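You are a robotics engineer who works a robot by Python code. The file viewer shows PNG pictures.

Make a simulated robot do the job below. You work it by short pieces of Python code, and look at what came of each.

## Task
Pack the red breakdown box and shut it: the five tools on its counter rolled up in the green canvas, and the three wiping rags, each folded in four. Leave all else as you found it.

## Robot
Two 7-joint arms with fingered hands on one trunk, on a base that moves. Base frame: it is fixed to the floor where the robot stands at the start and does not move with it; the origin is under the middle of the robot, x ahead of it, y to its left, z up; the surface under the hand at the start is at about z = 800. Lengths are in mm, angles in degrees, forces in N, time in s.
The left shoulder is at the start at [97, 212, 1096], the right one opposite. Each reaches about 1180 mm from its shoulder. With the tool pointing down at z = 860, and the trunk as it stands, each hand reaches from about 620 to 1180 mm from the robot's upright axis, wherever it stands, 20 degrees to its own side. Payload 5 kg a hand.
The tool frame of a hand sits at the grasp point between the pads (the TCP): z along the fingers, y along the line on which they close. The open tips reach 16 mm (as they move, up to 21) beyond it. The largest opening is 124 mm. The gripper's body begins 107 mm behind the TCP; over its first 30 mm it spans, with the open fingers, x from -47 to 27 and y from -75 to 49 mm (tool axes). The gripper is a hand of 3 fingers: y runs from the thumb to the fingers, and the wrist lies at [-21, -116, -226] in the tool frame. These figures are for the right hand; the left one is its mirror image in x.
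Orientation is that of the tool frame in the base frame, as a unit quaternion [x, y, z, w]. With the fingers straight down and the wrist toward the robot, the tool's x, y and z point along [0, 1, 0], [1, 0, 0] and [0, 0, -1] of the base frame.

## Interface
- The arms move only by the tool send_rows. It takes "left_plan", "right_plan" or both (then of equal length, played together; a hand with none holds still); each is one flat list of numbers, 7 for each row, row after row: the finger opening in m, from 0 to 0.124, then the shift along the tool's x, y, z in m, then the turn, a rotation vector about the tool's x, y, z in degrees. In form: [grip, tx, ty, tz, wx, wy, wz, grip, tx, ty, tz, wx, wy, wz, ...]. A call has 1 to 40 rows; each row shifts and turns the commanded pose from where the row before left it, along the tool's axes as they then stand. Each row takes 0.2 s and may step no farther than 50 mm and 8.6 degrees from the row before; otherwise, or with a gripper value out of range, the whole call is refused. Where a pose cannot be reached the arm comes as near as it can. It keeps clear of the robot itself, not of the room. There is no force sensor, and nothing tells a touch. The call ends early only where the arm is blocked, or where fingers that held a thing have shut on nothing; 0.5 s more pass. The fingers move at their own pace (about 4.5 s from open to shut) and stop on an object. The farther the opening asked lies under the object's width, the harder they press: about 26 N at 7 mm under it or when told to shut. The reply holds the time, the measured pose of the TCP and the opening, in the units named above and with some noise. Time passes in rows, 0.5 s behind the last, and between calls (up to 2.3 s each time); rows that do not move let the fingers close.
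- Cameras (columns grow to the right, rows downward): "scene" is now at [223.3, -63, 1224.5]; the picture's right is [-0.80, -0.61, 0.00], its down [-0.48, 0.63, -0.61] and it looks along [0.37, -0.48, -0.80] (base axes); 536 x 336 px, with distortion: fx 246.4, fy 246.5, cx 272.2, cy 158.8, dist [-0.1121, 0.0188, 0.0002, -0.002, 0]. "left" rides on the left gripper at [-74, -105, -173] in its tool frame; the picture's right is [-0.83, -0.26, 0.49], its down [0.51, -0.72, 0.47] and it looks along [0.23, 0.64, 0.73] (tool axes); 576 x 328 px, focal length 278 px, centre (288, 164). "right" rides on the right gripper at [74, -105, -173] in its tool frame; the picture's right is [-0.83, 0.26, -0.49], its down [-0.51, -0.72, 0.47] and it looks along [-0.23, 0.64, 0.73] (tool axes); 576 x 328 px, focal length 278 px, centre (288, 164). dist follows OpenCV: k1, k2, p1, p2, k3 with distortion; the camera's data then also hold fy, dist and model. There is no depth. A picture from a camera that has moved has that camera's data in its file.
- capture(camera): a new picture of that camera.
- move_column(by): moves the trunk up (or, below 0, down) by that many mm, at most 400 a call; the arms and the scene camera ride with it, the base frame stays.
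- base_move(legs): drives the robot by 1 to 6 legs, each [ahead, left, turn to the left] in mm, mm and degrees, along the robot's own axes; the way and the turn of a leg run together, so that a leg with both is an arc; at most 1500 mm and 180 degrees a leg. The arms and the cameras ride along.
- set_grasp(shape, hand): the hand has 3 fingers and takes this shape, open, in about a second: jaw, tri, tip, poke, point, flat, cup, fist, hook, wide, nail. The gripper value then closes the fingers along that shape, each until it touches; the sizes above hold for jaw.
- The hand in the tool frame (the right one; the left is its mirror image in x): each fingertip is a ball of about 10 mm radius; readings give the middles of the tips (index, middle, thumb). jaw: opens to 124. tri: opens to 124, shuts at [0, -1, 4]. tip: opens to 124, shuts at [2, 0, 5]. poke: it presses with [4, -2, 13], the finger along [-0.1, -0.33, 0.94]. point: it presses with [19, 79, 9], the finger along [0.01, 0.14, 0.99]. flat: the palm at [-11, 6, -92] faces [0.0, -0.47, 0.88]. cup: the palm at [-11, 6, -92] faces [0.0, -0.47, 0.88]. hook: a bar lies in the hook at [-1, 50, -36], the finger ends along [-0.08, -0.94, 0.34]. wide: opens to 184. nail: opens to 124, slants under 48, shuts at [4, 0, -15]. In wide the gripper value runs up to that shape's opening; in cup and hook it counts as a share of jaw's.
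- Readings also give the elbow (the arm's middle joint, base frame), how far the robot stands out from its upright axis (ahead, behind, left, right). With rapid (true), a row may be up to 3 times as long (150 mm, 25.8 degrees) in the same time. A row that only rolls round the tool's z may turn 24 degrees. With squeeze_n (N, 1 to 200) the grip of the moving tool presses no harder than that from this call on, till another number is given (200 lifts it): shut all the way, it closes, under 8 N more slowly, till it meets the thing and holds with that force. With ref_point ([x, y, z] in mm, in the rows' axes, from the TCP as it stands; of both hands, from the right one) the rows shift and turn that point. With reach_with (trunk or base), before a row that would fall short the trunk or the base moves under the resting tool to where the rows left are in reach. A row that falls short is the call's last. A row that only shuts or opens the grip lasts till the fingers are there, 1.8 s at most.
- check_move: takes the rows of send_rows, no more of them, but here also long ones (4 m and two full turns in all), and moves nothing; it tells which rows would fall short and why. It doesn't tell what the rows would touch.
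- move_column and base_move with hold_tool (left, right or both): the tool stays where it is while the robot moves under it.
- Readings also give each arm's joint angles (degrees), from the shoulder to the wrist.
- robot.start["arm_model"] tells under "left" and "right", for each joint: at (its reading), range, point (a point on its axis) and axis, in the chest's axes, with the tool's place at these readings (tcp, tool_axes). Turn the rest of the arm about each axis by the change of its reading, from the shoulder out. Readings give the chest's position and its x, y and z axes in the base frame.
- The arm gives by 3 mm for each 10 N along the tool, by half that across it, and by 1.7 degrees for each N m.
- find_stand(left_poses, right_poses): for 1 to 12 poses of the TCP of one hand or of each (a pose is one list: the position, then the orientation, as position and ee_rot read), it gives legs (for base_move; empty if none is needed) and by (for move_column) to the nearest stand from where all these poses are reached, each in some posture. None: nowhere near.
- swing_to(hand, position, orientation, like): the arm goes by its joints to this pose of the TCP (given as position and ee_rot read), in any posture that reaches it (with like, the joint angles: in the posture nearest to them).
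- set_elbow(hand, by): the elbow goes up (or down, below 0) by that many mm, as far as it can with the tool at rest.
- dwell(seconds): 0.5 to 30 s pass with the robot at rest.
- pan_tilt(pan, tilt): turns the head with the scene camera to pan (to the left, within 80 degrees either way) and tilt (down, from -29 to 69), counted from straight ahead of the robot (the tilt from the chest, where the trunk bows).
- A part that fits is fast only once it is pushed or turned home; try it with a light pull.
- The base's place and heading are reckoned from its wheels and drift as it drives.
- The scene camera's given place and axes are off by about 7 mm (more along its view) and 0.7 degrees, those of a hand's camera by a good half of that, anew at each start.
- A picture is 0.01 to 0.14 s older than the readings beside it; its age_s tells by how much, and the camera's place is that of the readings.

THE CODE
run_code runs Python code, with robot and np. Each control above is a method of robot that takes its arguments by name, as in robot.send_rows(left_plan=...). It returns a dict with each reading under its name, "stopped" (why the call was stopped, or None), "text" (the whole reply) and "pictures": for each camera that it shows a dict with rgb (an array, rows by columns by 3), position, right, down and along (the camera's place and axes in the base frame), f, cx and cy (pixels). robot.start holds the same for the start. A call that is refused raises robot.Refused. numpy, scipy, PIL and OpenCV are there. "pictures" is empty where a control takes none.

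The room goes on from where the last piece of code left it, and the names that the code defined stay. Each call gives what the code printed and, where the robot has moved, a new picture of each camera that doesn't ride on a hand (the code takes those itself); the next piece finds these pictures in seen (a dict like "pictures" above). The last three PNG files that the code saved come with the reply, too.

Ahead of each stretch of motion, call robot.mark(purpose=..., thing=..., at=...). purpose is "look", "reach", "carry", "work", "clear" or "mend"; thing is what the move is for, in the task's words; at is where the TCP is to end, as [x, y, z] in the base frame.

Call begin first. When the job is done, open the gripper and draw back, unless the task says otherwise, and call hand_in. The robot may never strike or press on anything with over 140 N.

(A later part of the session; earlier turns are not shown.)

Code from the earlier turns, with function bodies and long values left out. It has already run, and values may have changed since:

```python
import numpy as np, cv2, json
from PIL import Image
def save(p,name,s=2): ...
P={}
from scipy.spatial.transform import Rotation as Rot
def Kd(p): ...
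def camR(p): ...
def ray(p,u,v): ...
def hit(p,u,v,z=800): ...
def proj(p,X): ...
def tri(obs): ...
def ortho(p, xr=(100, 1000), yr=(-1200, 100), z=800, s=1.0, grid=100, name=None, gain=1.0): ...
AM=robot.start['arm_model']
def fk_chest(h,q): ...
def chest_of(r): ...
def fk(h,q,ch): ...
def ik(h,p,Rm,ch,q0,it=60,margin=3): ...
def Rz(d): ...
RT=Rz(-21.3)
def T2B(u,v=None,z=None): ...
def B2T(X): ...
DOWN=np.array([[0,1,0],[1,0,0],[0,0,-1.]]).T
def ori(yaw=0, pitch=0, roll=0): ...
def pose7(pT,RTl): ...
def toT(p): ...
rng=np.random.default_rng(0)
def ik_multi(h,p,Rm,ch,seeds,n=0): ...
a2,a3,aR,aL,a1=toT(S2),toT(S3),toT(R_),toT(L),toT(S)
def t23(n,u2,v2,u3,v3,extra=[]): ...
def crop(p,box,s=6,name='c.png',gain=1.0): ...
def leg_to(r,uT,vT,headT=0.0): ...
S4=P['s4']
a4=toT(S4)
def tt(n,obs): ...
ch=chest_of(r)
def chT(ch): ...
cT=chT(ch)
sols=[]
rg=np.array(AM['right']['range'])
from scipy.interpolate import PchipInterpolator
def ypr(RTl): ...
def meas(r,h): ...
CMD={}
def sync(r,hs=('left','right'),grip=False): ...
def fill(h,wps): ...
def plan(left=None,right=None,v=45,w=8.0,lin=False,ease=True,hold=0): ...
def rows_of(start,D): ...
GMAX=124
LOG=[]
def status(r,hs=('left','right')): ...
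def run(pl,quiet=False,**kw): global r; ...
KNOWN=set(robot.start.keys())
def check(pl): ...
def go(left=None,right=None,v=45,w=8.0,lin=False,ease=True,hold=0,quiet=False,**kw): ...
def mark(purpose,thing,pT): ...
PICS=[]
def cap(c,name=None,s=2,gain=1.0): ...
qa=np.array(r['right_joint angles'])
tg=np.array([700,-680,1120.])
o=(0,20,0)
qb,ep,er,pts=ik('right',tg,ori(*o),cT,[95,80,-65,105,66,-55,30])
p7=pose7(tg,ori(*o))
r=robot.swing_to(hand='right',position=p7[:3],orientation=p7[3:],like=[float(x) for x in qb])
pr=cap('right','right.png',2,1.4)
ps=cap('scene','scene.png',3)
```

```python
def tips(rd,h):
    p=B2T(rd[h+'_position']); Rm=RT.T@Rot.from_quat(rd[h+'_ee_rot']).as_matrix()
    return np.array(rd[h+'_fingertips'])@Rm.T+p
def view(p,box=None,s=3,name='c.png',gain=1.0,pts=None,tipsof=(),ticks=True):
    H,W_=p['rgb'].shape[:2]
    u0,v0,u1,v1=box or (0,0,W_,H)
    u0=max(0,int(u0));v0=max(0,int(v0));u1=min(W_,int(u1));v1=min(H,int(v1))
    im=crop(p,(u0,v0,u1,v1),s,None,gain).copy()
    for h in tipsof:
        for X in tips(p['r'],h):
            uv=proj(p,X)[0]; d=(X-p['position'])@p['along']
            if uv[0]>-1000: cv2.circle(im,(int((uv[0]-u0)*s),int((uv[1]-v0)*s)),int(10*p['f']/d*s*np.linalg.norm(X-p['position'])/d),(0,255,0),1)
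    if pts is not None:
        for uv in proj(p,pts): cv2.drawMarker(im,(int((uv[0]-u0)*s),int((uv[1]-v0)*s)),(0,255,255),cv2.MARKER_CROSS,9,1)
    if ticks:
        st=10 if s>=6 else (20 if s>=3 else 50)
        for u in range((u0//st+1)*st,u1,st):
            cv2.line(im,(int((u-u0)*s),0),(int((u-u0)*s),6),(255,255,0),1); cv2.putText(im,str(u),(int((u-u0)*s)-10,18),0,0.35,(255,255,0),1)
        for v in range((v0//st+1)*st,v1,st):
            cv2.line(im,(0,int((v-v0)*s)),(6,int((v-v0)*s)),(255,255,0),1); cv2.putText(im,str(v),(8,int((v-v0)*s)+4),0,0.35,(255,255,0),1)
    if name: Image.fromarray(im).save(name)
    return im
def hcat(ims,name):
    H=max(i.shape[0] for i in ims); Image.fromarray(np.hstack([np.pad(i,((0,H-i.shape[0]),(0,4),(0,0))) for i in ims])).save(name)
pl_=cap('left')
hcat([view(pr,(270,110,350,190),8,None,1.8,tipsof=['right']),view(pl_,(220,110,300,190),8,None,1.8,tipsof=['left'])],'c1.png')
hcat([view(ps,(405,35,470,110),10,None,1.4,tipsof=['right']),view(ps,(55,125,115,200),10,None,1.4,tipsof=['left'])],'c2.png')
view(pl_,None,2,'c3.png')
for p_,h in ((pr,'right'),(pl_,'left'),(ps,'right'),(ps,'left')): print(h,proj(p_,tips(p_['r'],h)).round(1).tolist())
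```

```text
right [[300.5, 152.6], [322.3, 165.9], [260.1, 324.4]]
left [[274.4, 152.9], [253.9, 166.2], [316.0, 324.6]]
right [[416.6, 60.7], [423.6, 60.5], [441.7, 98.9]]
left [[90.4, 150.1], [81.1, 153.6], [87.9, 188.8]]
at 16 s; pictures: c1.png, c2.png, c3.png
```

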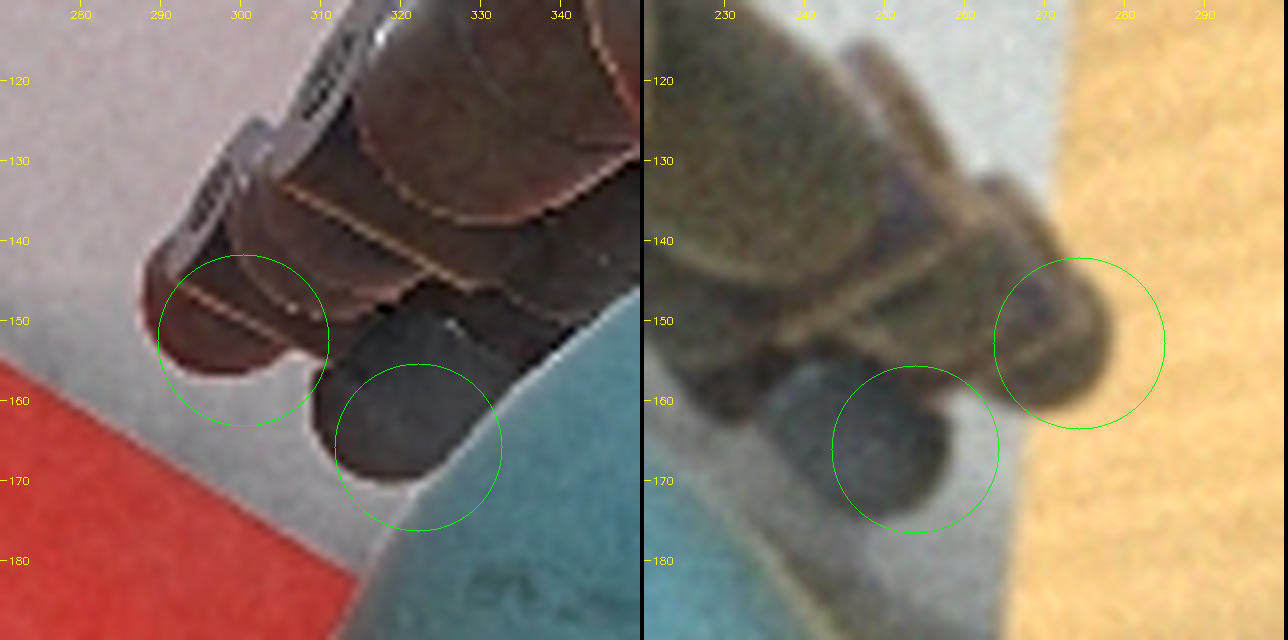

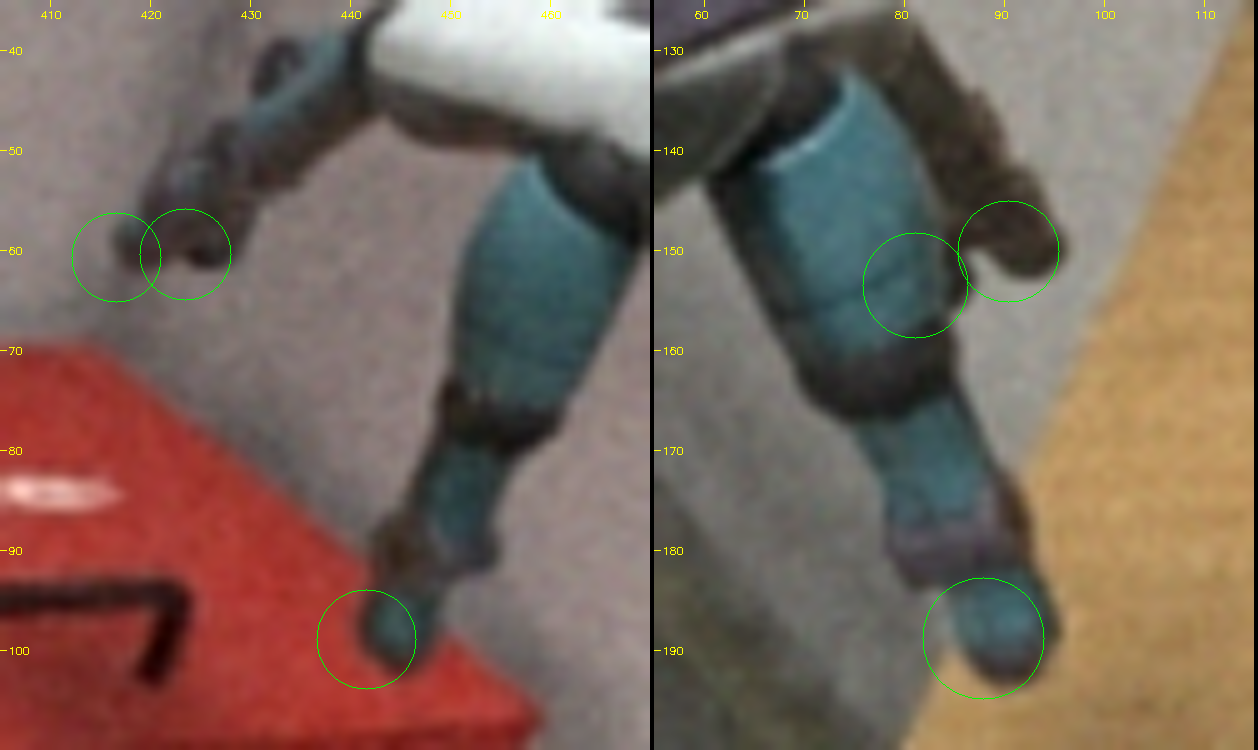

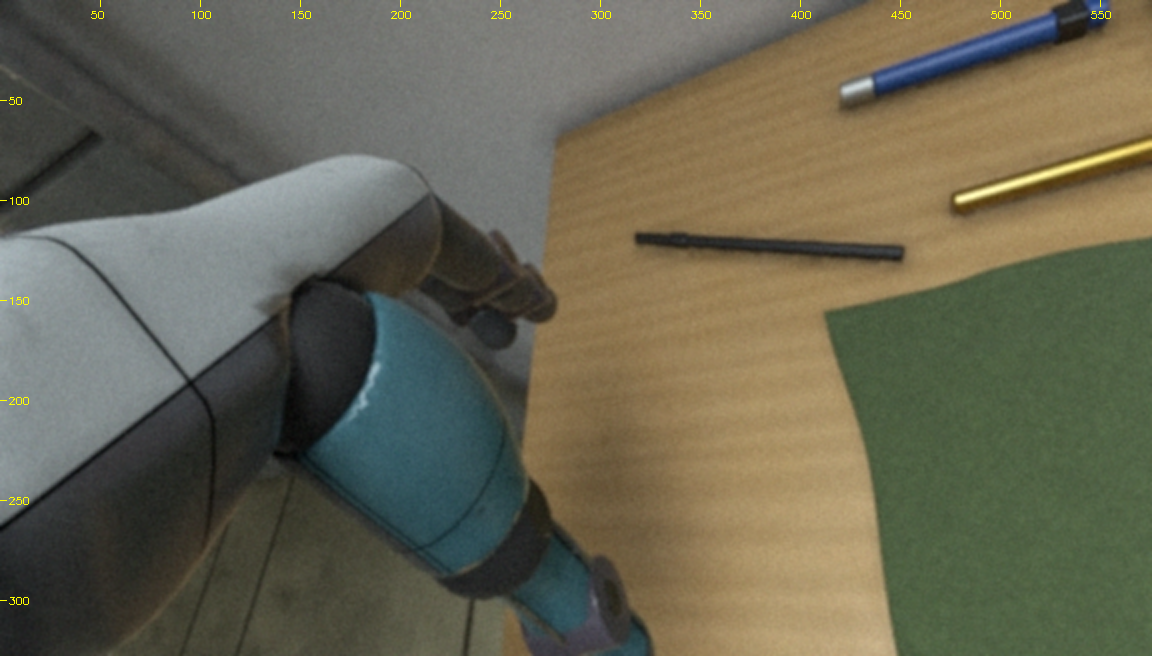

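```python
from scipy.optimize import least_squares
def tag(p,cam,ep): p['cam']=cam; p['ep']=ep; return p
tag(a1,'scene',0);tag(a2,'scene',0);tag(a3,'scene',0);tag(aL,'left',0);tag(aR,'right',0)
for p_ in PICS: p_['ep']=1
EP=1
OBS=[]
def ob(n,*L_):
    for p_,u,v,k in L_: OBS.append((n,p_,u/k,v/k))
ob('t:A',(a1,352,405,3),(aL,824,314,2),(a2,207,802,3),(a3,270,904,3),(ps,481,518,3),(pl_,825,312,2))
ob('t:B',(a1,685,278,3),(aR,203,174,2),(a2,575,633,3),(a3,570,743,3),(ps,747,489,3))
ob('t:C',(a1,696,263,3),(aR,241,184,2),(a2,588,615,3),(a3,581,727,3),(ps,761,477,3))
ob('t:D',(a1,950,177,3),(aR,499,466,2),(a2,826,505,3),(a3,792,614,3),(ps,1004,451,3),(pr,52,503,2))
ob('t:E',(a1,985,173,3),(aR,514,517,2),(a2,858,499,3),(a3,821,606,3),(ps,1034,456,3),(pr,79,548,2))
ob('F',(a2,862,368,3),(a3,820,502,3),(ps,1063,345,3),(pr,121,381,2))
ob('G',(a2,706,305,3),(a3,688,422,3),(ps,976,221,3),(pr,357,198,2))
ob('FR',(a2,1075,298,3),(a3,1024,408,3),(ps,1378,320,3))
ob('HL',(aR,848,591,2),(a2,928,328,3),(ps,1173,314,3),(pr,411,457,2))
ob('HR',(a2,990,309,3),(a3,943,425,3),(ps,1261,306,3))
ob('t:I',(a1,62,311,3),(aL,556,138,2),(ps,345,376,3),(pl_,556,138,2))
ob('t:J',(a1,461,825,3),(ps,414,845,3))
ob('t:K',(a1,911,579,3),(a2,833,949,3),(ps,779,799,3))
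ob('t:L',(a1,934,570,3),(a2,860,932,3),(ps,801,798,3))
ob('t:M',(a1,1228,400,3),(a2,1118,692,3),(ps,1136,741,3))
ob('t:N',(a2,1328,505,3),(ps,1548,663,3))
TIPOBS=[(pr,'right',0,297.3,147.5),(pr,'right',1,318.7,160.5),(pl_,'left',0,268.7,151.5),(pl_,'left',1,248.5,165),
        (ps,'right',0,419.8,57.8),(ps,'right',1,426.2,57.8),(ps,'right',2,444.8,97.8),(ps,'left',0,92,148.5),(ps,'left',2,90.3,188.2)]
CAL={c:np.zeros(6) for c in ('scene','left','right')}
def corr(p,e=None,extra=None):
    e=CAL[p['cam']] if e is None else e
    Rc=camR(p); pos=np.array(p['position'])+Rc.T@e[:3]; Rn=Rot.from_rotvec(np.radians(e[3:])).as_matrix().T@Rc
    if extra is not None:
        Q=Rot.from_rotvec(np.radians(extra[3:])).as_matrix(); pos=pos+extra[:3]; Rn=Rn@Q.T
    q=dict(p); q['position']=pos; q['right'],q['down'],q['along']=Rn; return q
def bundle(z0prior=(803,15),verbose=True):
    names=sorted({o[0] for o in OBS}); pics=[]
    for o in OBS:
        if not any(o[1] is q for q in pics): pics.append(o[1])
    pi=lambda p:[i for i,q in enumerate(pics) if q is p][0]
    X0=[tri([(o[1],o[2],o[3]) for o in OBS if o[0]==n])[0] for n in names]
    x0=np.r_[np.zeros(18+3),805,np.zeros(6*len(pics)),np.ravel(X0)]
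    oi=[(names.index(o[0]),pi(o[1]),o[2],o[3]) for o in OBS]
    def res(x):
        cal={'scene':x[:6],'left':x[6:12],'right':x[12:18]}; dr=x[18:21]; z0=x[21]; ex=x[22:22+6*len(pics)].reshape(-1,6); X=x[22+6*len(pics):].reshape(-1,3)
        out=[cal['scene']/[4,4,6,.45,.45,.45],cal['left']/[2.5,2.5,3.5,.3,.3,.3],cal['right']/[2.5,2.5,3.5,.3,.3,.3],dr/[3,3,.3],[(z0-z0prior[0])/z0prior[1]]]
        cp=[]
        for p_,e in zip(pics,ex):
            out.append(e/([.5,.5,.5,.05,.05,.05] if p_['cam']=='scene' else [2,2,2,.2,.2,.2])); cp.append(corr(p_,cal[p_['cam']],e))
        Xo=X@Rz(dr[2]).T+[dr[0],dr[1],0]
        pj=[proj(c,Xo if c['ep']==0 else X) for c in cp]
        out.append(np.array([pj[k][j]-[u,v] for j,k,u,v in oi]).ravel()/0.7)
        out.append([(X[j,2]-z0)/1.0 for j,n in enumerate(names) if n.startswith('t:')])
        for p_,h,i,u,v in TIPOBS: out.append((proj(corr(p_,cal[p_['cam']]),tips(p_['r'],h)[i])[0]-[u,v])/(1.5 if p_['cam']=='scene' else 0.7))
        return np.concatenate(out)
    s=least_squares(res,x0,loss='soft_l1',f_scale=2.0); x=s.x
    cov=np.linalg.inv(s.jac.T@s.jac)
    CAL.update({'scene':x[:6],'left':x[6:12],'right':x[12:18]})
    X=x[22+6*len(pics):].reshape(-1,3)
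    if verbose:
        print('cost',s.cost,'n',len(s.fun),{k:v.round(2).tolist() for k,v in CAL.items()},'drift',x[18:21].round(2),'z0',x[21].round(1),'+-',np.sqrt(cov[21,21]).round(1))
        for n,X_ in zip(names,X): print(n,X_.round(1))
        print('ex',[(p_['cam'],e.round(1).tolist()) for p_,e in zip(pics,x[22:22+6*len(pics)].reshape(-1,6)) if p_['cam']!='scene'])
    return dict(zip(names,X)),x[21]
LM,Z0=bundle()
cr,cs=corr(pr),corr(ps)
for (u,v) in ((470,440),(560,486)):
    for U in (LM['HL'][0],):
        o=cr['position'];d=ray(cr,u/2,v/2); print('bar',(o+d*(U-o[0])/d[0]).round(1))
o=cs['position'];d=ray(cs,1222/3,284/3); print('bar scene',(o+d*(LM['HL'][0]-o[0])/d[0]).round(1))
o=cs['position'];d=ray(cs,1300/3,35/3); print('corner',[(o+d*(U-o[0])/d[0]).round(0) for U in (1090,1120)])
o=cr['position'];d=ray(cr,1040/2,80/2); print('corner',[(o+d*(U-o[0])/d[0]).round(0) for U in (1090,1120)])
```

```text
cost 20.329147123601167 n 225 {'scene': [-3.49, 1.81, 0.28, -0.12, -0.14, 0.08], 'left': [4.22, 0.24, 2.15, -0.22, 0.15, 0.02], 'right': [2.03, 3.69, 2.87, -0.22, 0.27, -0.02]} drift [ 0.03 -0.28  0.07] z0 803.8 +- 2.7
F [ 754.8 -502.   968.2]
FR [ 756.  -914.7  966.5]
G [1048.1 -502.   967.4]
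HL [ 793.  -649.9  969.7]
HR [ 795.8 -772.3  968.9]
t:A [762.3 143.7 803.9]
t:B [ 759.5 -155.5  803.9]
t:C [ 775.9 -174.4  803.8]
t:D [ 774.3 -471.2  803.2]
t:E [ 754.9 -504.4  804.5]
t:I [1077.1  393.3  803.7]
t:J [402.2 150.2 803.8]
t:K [ 400.7 -147.9  803.8]
t:L [ 398.2 -166.   803.7]
t:M [ 396.4 -463.   803.6]
t:N [ 375.3 -935.8  803.7]
ex [('left', [-0.0, 0.5, -0.2, 0.0, 0.0, 0.1]), ('left', [-0.8, 0.5, -0.4, 0.0, 0.1, 0.0]), ('right', [-1.1, 0.4, -1.1, -0.1, 0.1, 0.1]), ('right', [1.9, -0.3, 0.5, -0.0, -0.2, -0.0])]
bar [ 793.  -673.1 1001.9]
bar [ 793.  -738.3 1002.8]
bar scene [ 793.  -701.9 1005. ]
corner [array([1090., -942., 1195.]), array([1120., -967., 1187.])]
corner [array([1090., -948., 1389.]), array([1120., -966., 1397.])]
at 16 s; pictures: none, as the robot has not moved
```

```python
_cap0=cap
def cap(c,name=None,s=2,gain=1.0):
    p=_cap0(c,name,s,gain); p['ep']=EP; q=corr(p); q['raw']=p; return q
def zax(yaw,pitch,roll=0): return ori(yaw,pitch,roll)[:,2]
BAR=np.array([794,-702,1003.]); HG=np.array([1048,966.])
pre=BAR-zax(0,30)*42
mark('reach','lid handle of the red breakdown box',BAR)
pl=plan(right=[[*pre,0,30,0,32]],v=10); pl['right'][:,6]=32
check(pl); run(pl)
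print(r['right_fingertips'])
p1=cap('right'); 
view(p1,None,2,'c1.png',1.4,pts=[[794,v,1003] for v in range(-750,-660,15)]+[LM['F'],LM['HL'],LM['G']],tipsof=['right']);
```

```text
check(12 rows): every row is in reach
right fingertips at the last pose, as now bent (base frame): [[527.0, -950.0, 1071.0], [520.0, -973.0, 1071.0], [408.0, -913.0, 1002.0]]
STOP: None ["right joints allow a turn about the tool's z of: [160.0, 0.0]"]
right at [772.8, -702.1, 1039.4, 0.1, 29.9, -0.1, 33.0] err [-0.2, -0.1, 0.0, 0.1, -0.1, -0.1] q [82, 84, -64, 99, 43, -23, 47] elb [130.0, -815.0, 1232.0]
[[7.7, 25.0, 4.7], [-15.5, 24.8, 5.5], [0.3, -27.3, 3.1]]
at 19 s; pictures: scene, c1.png
```

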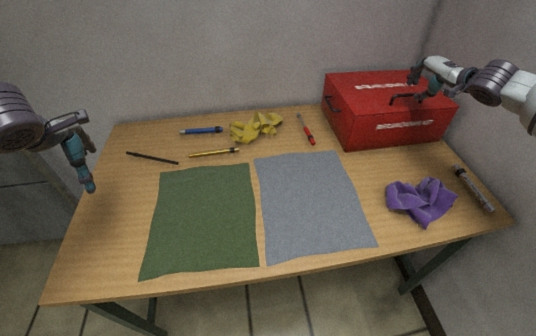

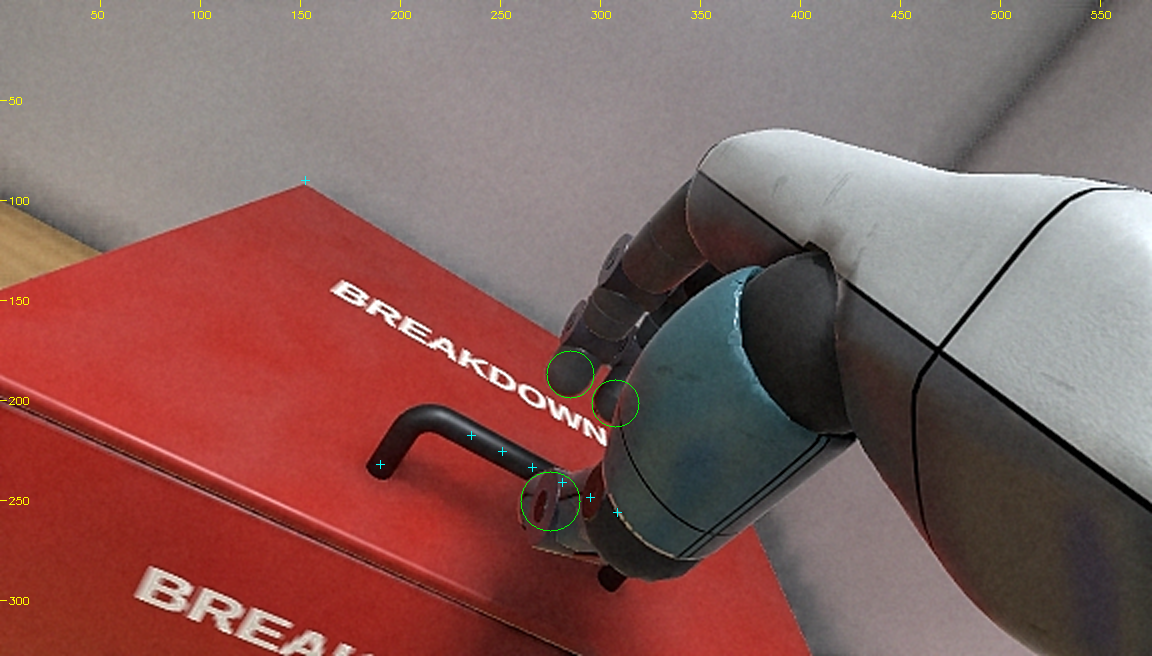

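```python
KNOWN|={"right joints allow a turn about the tool's z of","left joints allow a turn about the tool's z of"}
G0=BAR+zax(0,30)*1
go(right=[[*G0,0,30,0,32]],v=15)
go(right=[[None]*6+[0]],hold=1,squeeze_n=25)
print(r['right_fingertips'])
def arc(P0,th):
    d=np.array([P0[0],P0[2]])-HG; a=np.radians(th)
    x=HG+np.array([d[0]*np.cos(a)+d[1]*np.sin(a),-d[0]*np.sin(a)+d[1]*np.cos(a)])
    return np.array([x[0],P0[1],x[1]])
mark('work','lid of the red breakdown box',arc(G0,55))
full=plan(right=[[*arc(G0,t),0,30-t*0.33,0,0] for t in range(5,61,5)],v=20); check(full)
go(right=[[*arc(G0,t),0,30-t*0.33,0,0] for t in (5,10,15,20)],v=15)
p1=cap('right','c1.png',2,1.4); ps=cap('scene'); view(ps,(300,10,536,170),5,'c2.png',1.4);
```

```text
right at [794.1, -702.0, 1002.6, -0.0, 30.1, -0.2, 33.0] err [-0.4, 0.0, 0.5, -0.0, 0.1, -0.2] q [80, 81, -64, 95, 38, -21, 50] elb [152.0, -809.0, 1212.0]
right at [794.4, -702.4, 1001.5, 0.1, 29.9, -0.1, 9.6] err [-0.1, -0.4, -0.6, 0.1, -0.1, -0.1] q [79, 81, -64, 94, 39, -21, 50] elb [153.0, -808.0, 1212.0]
[[8.1, 14.9, 4.1], [-15.4, 14.2, 3.8], [0.1, -12.0, 3.2]]
check(15 rows): every row is in reach
right fingertips at the last pose, as now bent (base frame): [[650.0, -998.0, 1202.0], [641.0, -1020.0, 1202.0], [622.0, -996.0, 1198.0]]
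right at [821.2, -701.5, 1087.0, 0.3, 22.9, 0.1, 9.2] err [-0.9, 0.5, 0.3, 0.3, -0.5, 0.1] q [94, 77, -66, 90, 64, -36, 24] elb [191.0, -798.0, 1226.0]
at 25 s; pictures: scene, c1.png, c2.png
```

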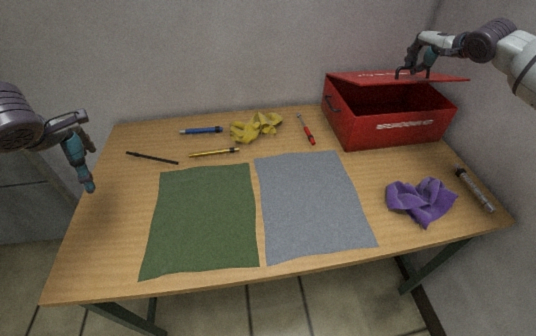

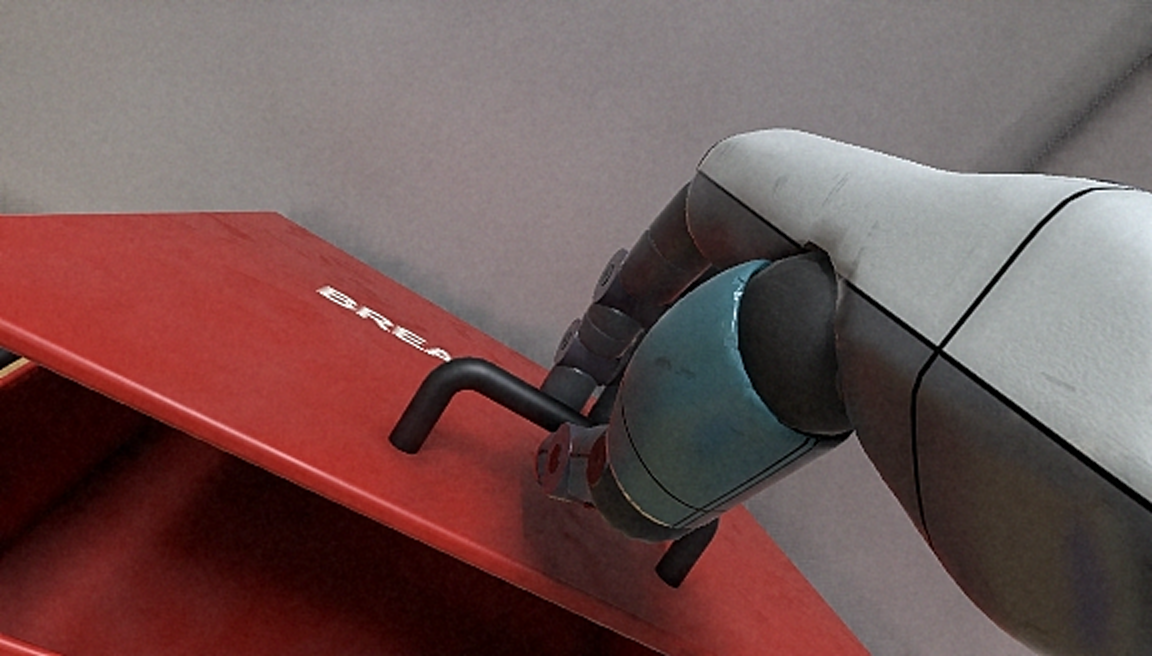

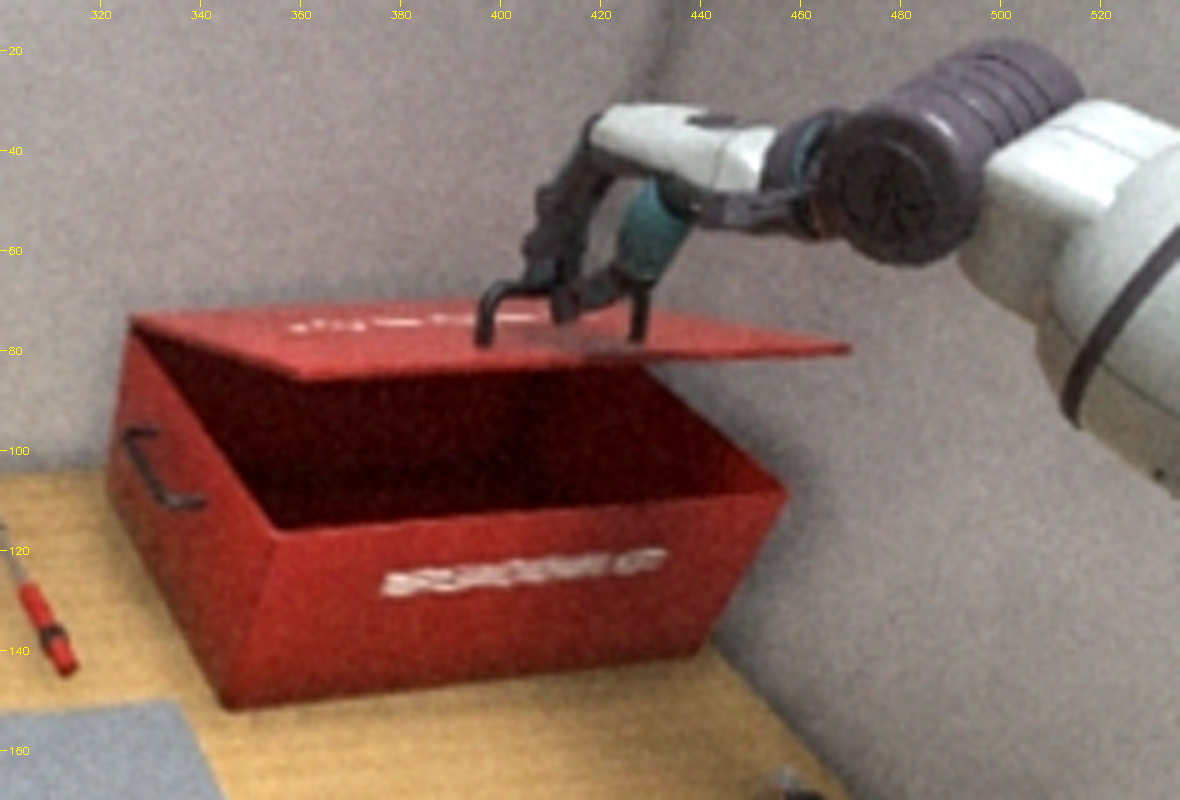

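```python
def tool_hit(p,h,u,v,x=0):
    m=meas(p['r'],h); Rm=ori(*m[3:6]); o=Rm.T@(p['position']-m[:3]); d=Rm.T@ray(p,u,v)
    return (o+d*(x-o[0])/d[0]).round(1)
for n,(u,v,x) in {'disc1':(556,458,10),'disc2':(597,462,12),'knuckle':(660,540,0),'kn2':(740,500,0),'base':(850,440,0),'idx disc1':(570,338,18),'idx disc2':(611,278,18),'idx knuckle':(735,135,10)}.items():
    print(n,tool_hit(p1,'right',u/2,v/2,x))
m=meas(ps['r'],'right');Rm=ori(*m[3:6])
gr=[m[:3]+Rm@np.array([0,y,z]) for y in range(-100,61,20) for z in range(-120,21,20)]
view(ps,(385,15,470,95),12,'c2.png',1.5,pts=gr,tipsof=['right']);
```

```text
disc1 [ 10.  -21.5 -15.1]
disc2 [ 12.  -35.6 -50. ]
knuckle [  0.  -54.8 -66.5]
kn2 [  0.  -51.6 -91.2]
base [   0.   -47.5 -116.3]
idx disc1 [ 18.   28.6 -10.9]
idx disc2 [ 18.   45.1 -33.3]
idx knuckle [ 10.   84.7 -86.2]
at 25 s; pictures: c2.png
```

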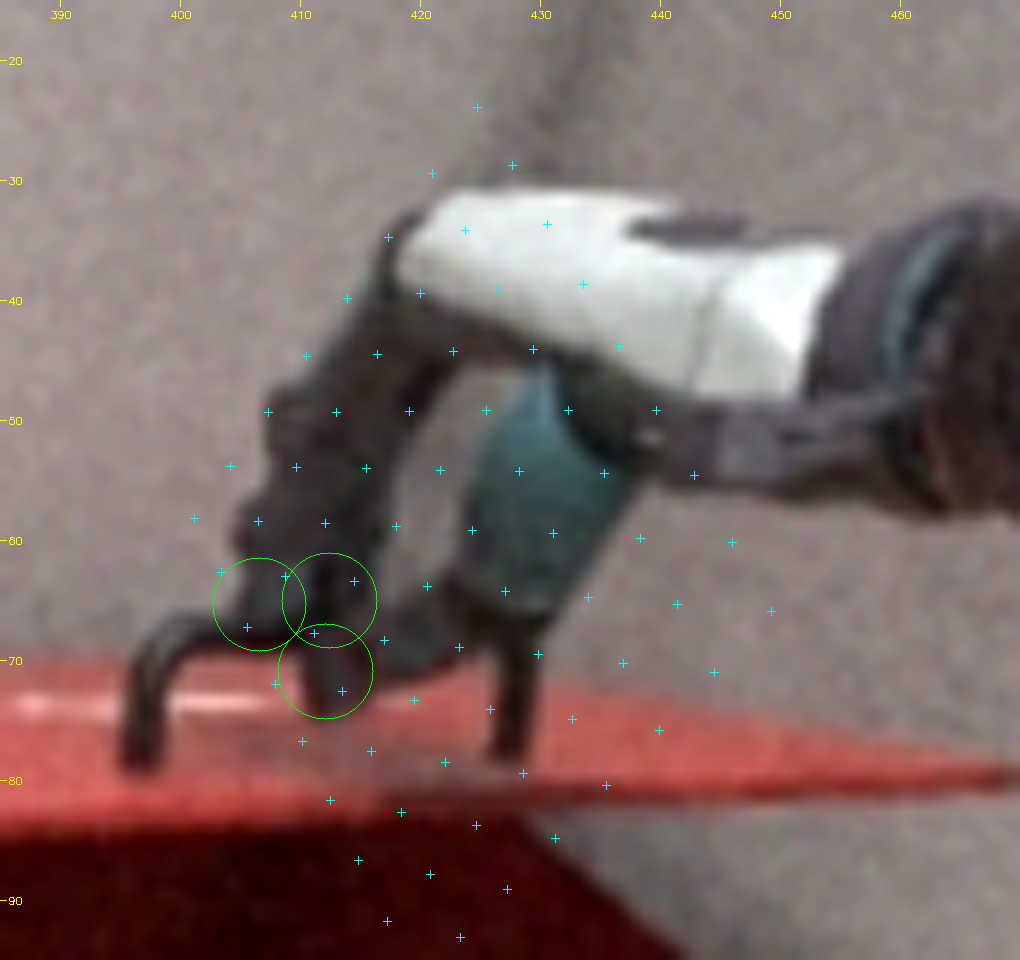

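```python
mark('work','lid of the red breakdown box',arc(G0,60))
go(right=[[*arc(G0,t),0,30-t*0.33,0,0] for t in range(25,61,5)],v=22)
p0=cap('right')
go(right=[[None]*6+[20]],hold=3)
print(r['right_fingertips'])
p1=cap('right'); ps=cap('scene')
hcat([view(p0,(180,140,380,310),3,None,1.6),view(p1,(180,140,380,310),3,None,1.6,tipsof=['right'])],'c1.png')
view(ps,(300,0,536,170),5,'c2.png',1.4);
```

```text
right at [951.6, -700.3, 1207.3, 0.3, 9.8, 0.1, 9.9] err [-1.0, 1.7, 3.7, 0.3, -0.4, 0.1] q [115, 50, -64, 49, 74, -62, -2] elb [379.0, -678.0, 1276.0]
right at [951.8, -702.4, 1204.7, 0.3, 9.9, -0.1, 18.8] err [-0.8, -0.4, 1.1, 0.3, -0.3, -0.1] q [115, 50, -64, 49, 74, -62, -2] elb [378.0, -679.0, 1275.0]
[[7.9, 18.8, 5.2], [-14.9, 19.3, 5.1], [-0.7, -15.8, 2.7]]
at 29 s; pictures: scene, c1.png, c2.png
```

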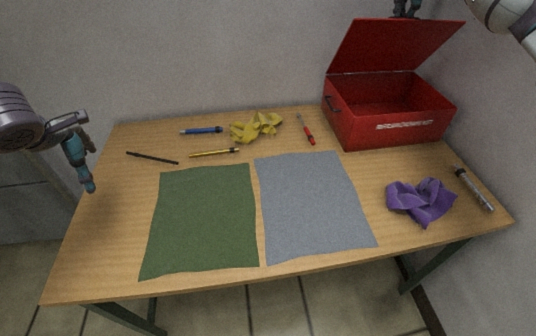

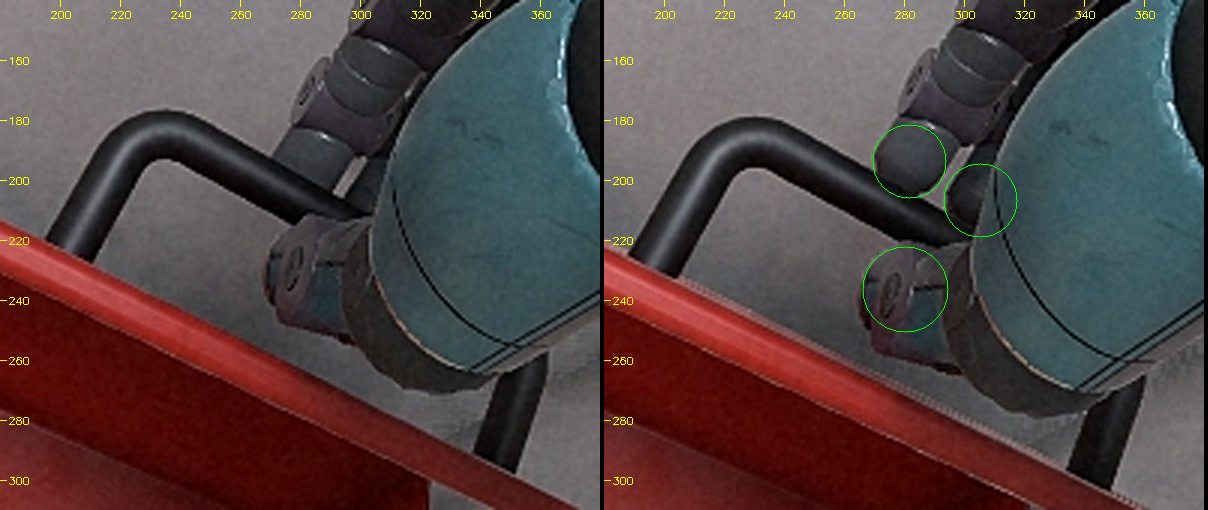

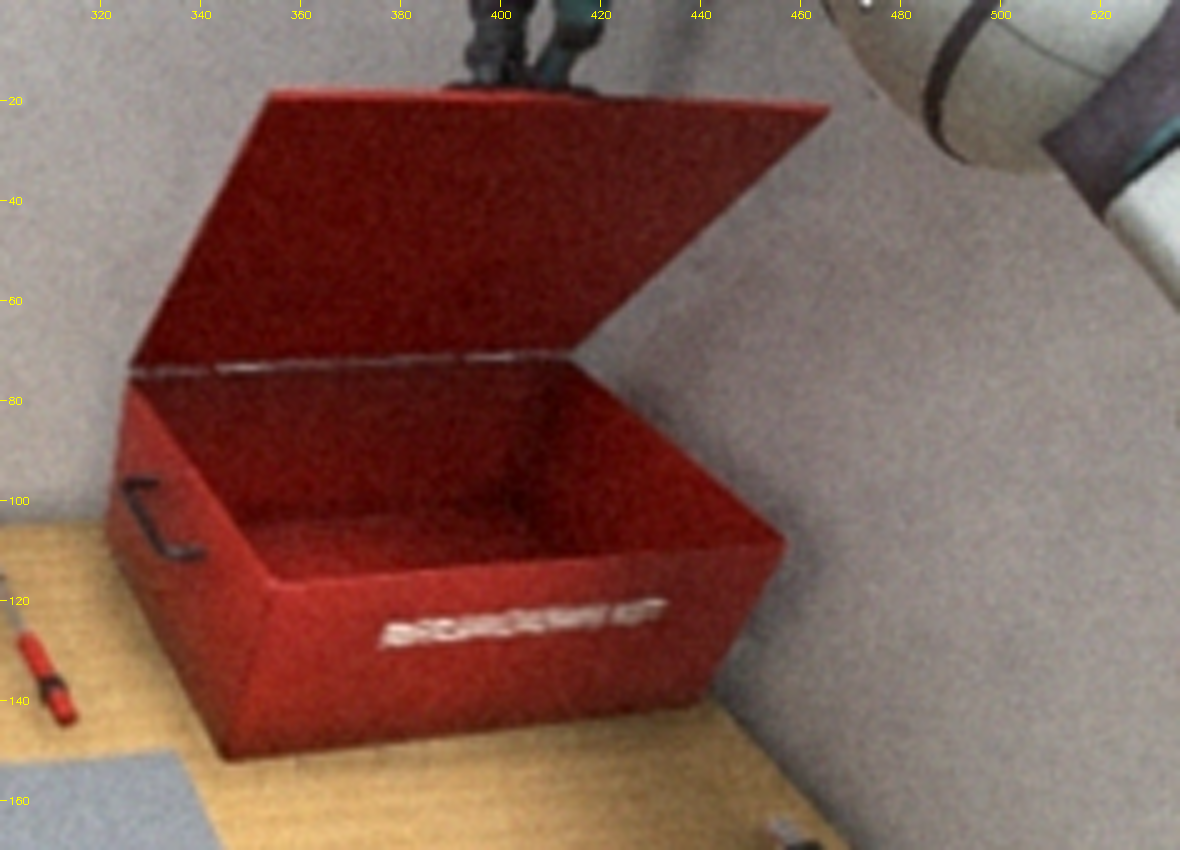

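```python
def on_cyl(p,u,v,Rr):
    o=p['position'];d=ray(p,u,v); a=np.array([o[0],o[2]])-HG; b=np.array([d[0],d[2]])
    t=np.roots([b@b,2*a@b,a@a-Rr**2]); t=np.real(t).min(); X=o+d*t
    return X,np.degrees(np.arctan2(X[2]-HG[1],HG[0]-X[0]))
def darkline(p,u,v0,v1):
    g=p['rgb'][v0:v1,u].astype(float).mean(1); bg=np.linspace(g[0],g[-1],len(g)); th=(bg.mean()+g.min())/2
    idx=np.where(g<th)[0]; a,b=idx[0],idx[-1]
    fa=a-1+(g[a-1]-th)/(g[a-1]-g[a]); fb=b+(th-g[b])/(g[b+1]-g[b]); return v0+(fa+fb)/2+0.5,fb-fa
for p_ in (p0,p1):
    for u in (250,256,262):
        v,w_=darkline(p_,u,172 if u<255 else 176,215)
        m=meas(p_['r'],'right');Rm=ori(*m[3:6])
        print(u,round(v,2),round(w_,1),[ (round(on_cyl(p_,u+.5,v,Rr)[1]-8.3,2),(Rm.T@(on_cyl(p_,u+.5,v,Rr)[0]-m[:3])).round(1).tolist()) for Rr in (253,256.7)])
print(LOG[-2]['right_fingertips'])
for n,(u,v) in {'lidL':(354,18.5),'lidR':(466,21)}.items(): print(n,on_cyl(ps,u,v,293))
```

```text
250 190.88 18.2 [(np.float64(61.17), [32.4, 7.0, 5.7]), (np.float64(60.84), [33.1, 4.9, 2.3])]
256 194.43 18.4 [(np.float64(61.15), [27.1, 6.9, 5.7]), (np.float64(60.82), [27.9, 4.7, 2.3])]
262 197.76 18.3 [(np.float64(61.16), [21.8, 6.9, 5.7]), (np.float64(60.83), [22.7, 4.8, 2.3])]
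250 195.87 18.4 [(np.float64(60.08), [31.0, 2.5, 3.9]), (np.float64(59.78), [31.7, 0.4, 0.6])]
256 199.34 18.7 [(np.float64(60.06), [25.8, 2.4, 3.9]), (np.float64(59.76), [26.6, 0.3, 0.6])]
262 202.52 18.8 [(np.float64(60.09), [20.6, 2.5, 3.9]), (np.float64(59.79), [21.6, 0.4, 0.6])]
[[7.5, 15.1, 5.1], [-15.6, 15.9, 5.3], [-0.4, -9.7, 1.4]]
lidL (array([ 896.08759545, -505.52820529, 1216.54265374]), np.float64(58.77016319453521))
lidR (array([ 896.54493484, -920.3728756 , 1216.81938369]), np.float64(58.8746928853984))
at 29 s; pictures: none, as the robot has not moved
```

```python
def lidtip(th,rr,V,off=10):
    a=np.radians(th); return np.array([HG[0]-rr*np.cos(a)-off*np.sin(a),V,HG[1]+rr*np.sin(a)-off*np.cos(a)])
TIPL=np.array([3,72,4.5])
def lpose(th,rr,V,yaw,pitch,off=10): return [*(lidtip(th,rr,V,off)-ori(yaw,pitch)@TIPL),yaw,pitch,0,124]
w1=lpose(59,225,-540,-28,42,60); w2=lpose(59,225,-540,-28,42,12)
wps=[[720,-150,1080,-10,30,0,124],w1,w2]+[lpose(t,225,-538,-29,42+(t-59)*0.2) for t in (70,80,86,90,93,95)]
for k in (len(wps)-3,len(wps)-1,len(wps)):
    print(np.round(wps[k-1])); check(plan(left=wps[:k]))
print(fk('left',r['left_joint angles'],chT(chest_of(r)))[2].round(0))
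```

```text
[ 975. -515. 1140.  -29.   47.    0.  124.]
check(23 rows): every row is in reach
left fingertips at the last pose, as now bent (base frame): [[748.0, -879.0, 1190.0], [768.0, -864.0, 1190.0], [692.0, -798.0, 1086.0]]
[1004. -516. 1140.  -29.   49.    0.  124.]
check(23 rows): every row is in reach
left fingertips at the last pose, as now bent (base frame): [[774.0, -889.0, 1191.0], [794.0, -874.0, 1192.0], [719.0, -810.0, 1085.0]]
[1012. -516. 1139.  -29.   49.    0.  124.]
check(23 rows): every row is in reach
left fingertips at the last pose, as now bent (base frame): [[781.0, -892.0, 1191.0], [801.0, -877.0, 1191.0], [727.0, -813.0, 1084.0]]
[[  15.   -8. 1263.]
 [  10.   76. 1263.]
 [  52.  213. 1261.]
 [ 183.  523. 1255.]
 [ 302.  439. 1247.]
 [ 497.  211. 1231.]
 [ 528.  223. 1187.]]
at 29 s; pictures: scene
```

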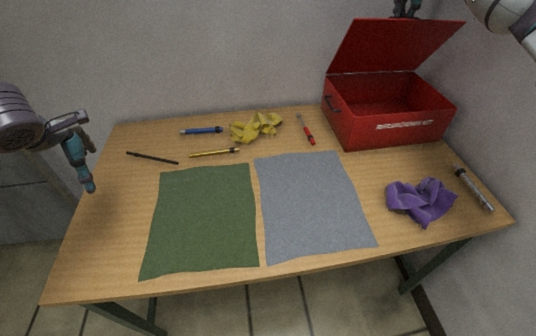

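```python
mark('reach','lid of the red breakdown box',w2)
go(left=wps[:3],v=[45,40,18])
p1=cap('left'); ps=cap('scene')
view(p1,None,2,'c1.png',1.3,pts=[lidtip(59,rr,V,0) for rr in (0,100,200,293) for V in (-503,-600)],tipsof=['left'])
view(ps,(260,0,500,170),5,'c2.png',1.4,tipsof=['left']);
```

```text
left at [868.4, -516.5, 1108.9, -28.0, 42.4, 0.1, 122.4] err [-2.1, -0.4, 1.1, 0.0, 0.4, 0.1] q [110, -6, -92, 67, 8, -43, 82] elb [485.0, 16.0, 1221.0]
at 35 s; pictures: scene, c1.png, c2.png
```

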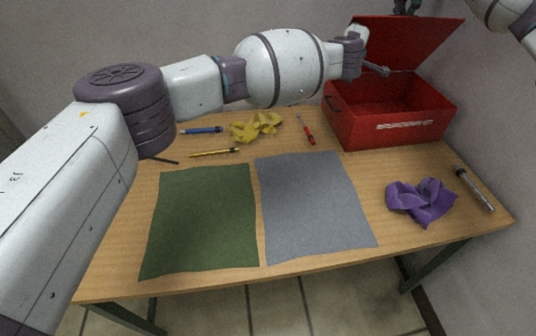

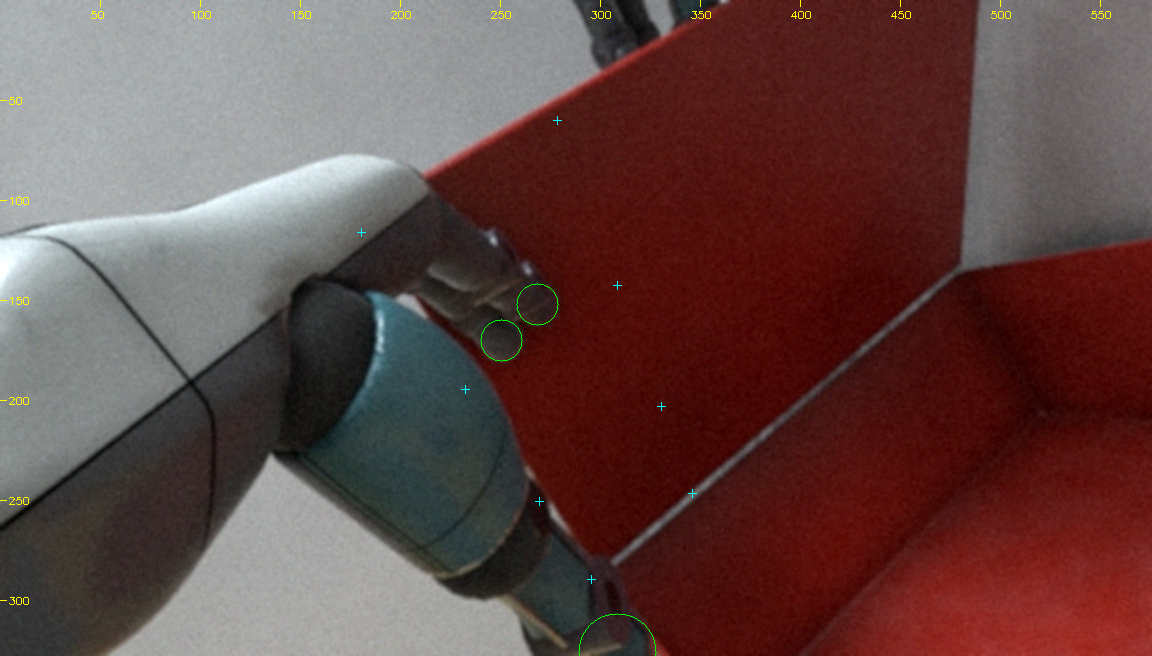

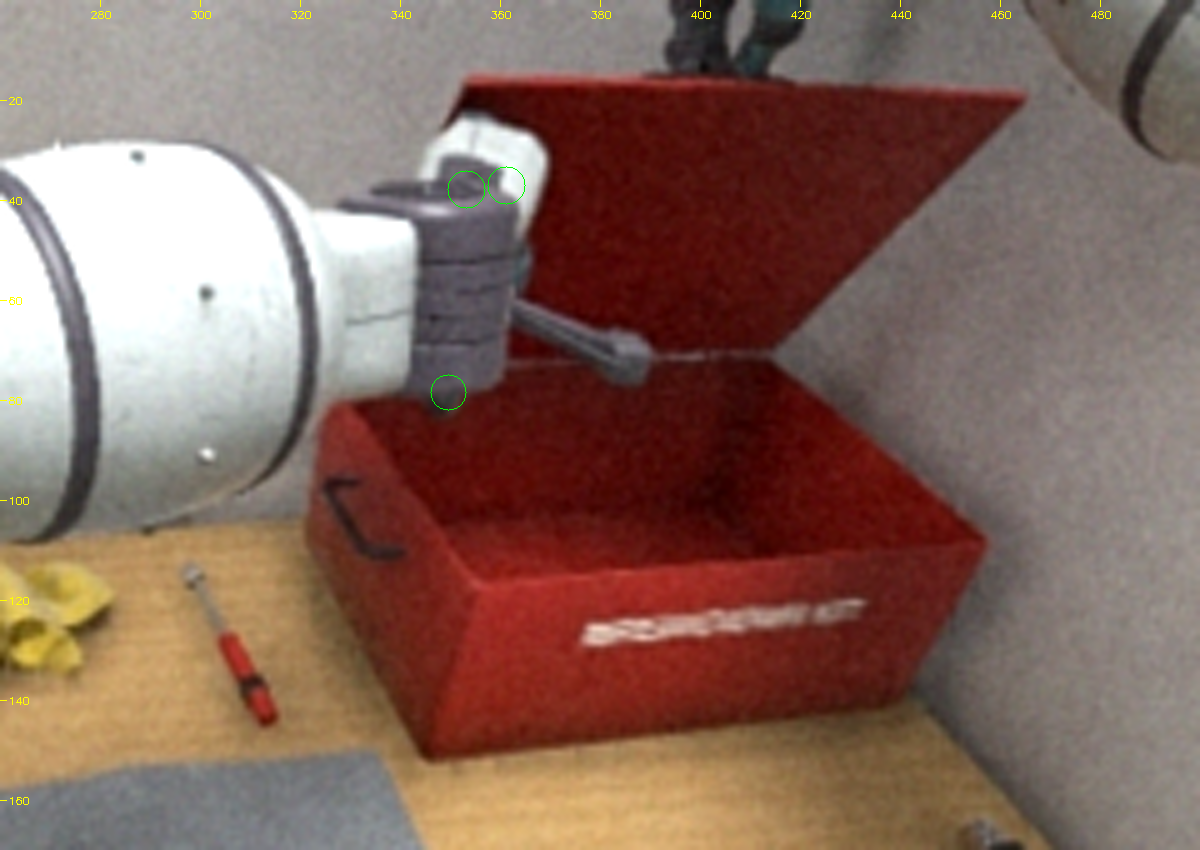

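```python
c=CMD['right']; Rm=ori(*c[3:6])
a=c[:3]+Rm@np.array([0,5,-28]); b=c[:3]+Rm@np.array([0,-5,-70])
mark('clear','lid handle of the red breakdown box',[760,-760,1230])
pl=plan(right=[[*a,0,12,0,27],[*b,0,20,0,34],[780,-760,1260,-10,25,0,40]],v=[10,25,45]); pl['right'][:2,6]=27
run(pl)
ps=cap('scene'); print('lid',on_cyl(ps,465,19,293))
wps=[lpose(t,225,-540,-29,42+(t-59)*0.2,13) for t in (70,80,86,90)]
mark('work','lid of the red breakdown box',wps[-1])
go(left=wps,v=[25,25,15,8])
p1=cap('left'); ps=cap('scene')
view(p1,None,2,'c1.png',1.3,pts=[lidtip(90,rr,V,0) for rr in (0,100,200,293) for V in (-503,-600,-918)],tipsof=['left'])
view(ps,(260,0,500,170),5,'c2.png',1.4,tipsof=['left'],pts=[lidtip(t,293,V,0) for t in (85,90,95,100) for V in (-503,-918)]);
```

```text
right at [780.6, -759.7, 1260.6, -9.7, 25.2, -0.0, 39.6] err [0.6, 0.3, 0.6, 0.3, 0.2, -0.0] q [105, 80, -60, 91, 63, -53, 27] elb [168.0, -807.0, 1261.0]
lid (array([ 903.445557  , -918.67374284, 1220.85880995]), np.float64(60.43834340867242))
left at [986.2, -518.1, 1143.5, -29.1, 48.5, 0.2, 122.1] err [-2.5, -0.3, 3.2, -0.1, 0.3, 0.2] q [110, -16, -89, 35, 2, -20, 85] elb [466.0, -72.0, 1227.0]
at 39 s; pictures: scene, c1.png, c2.png
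```

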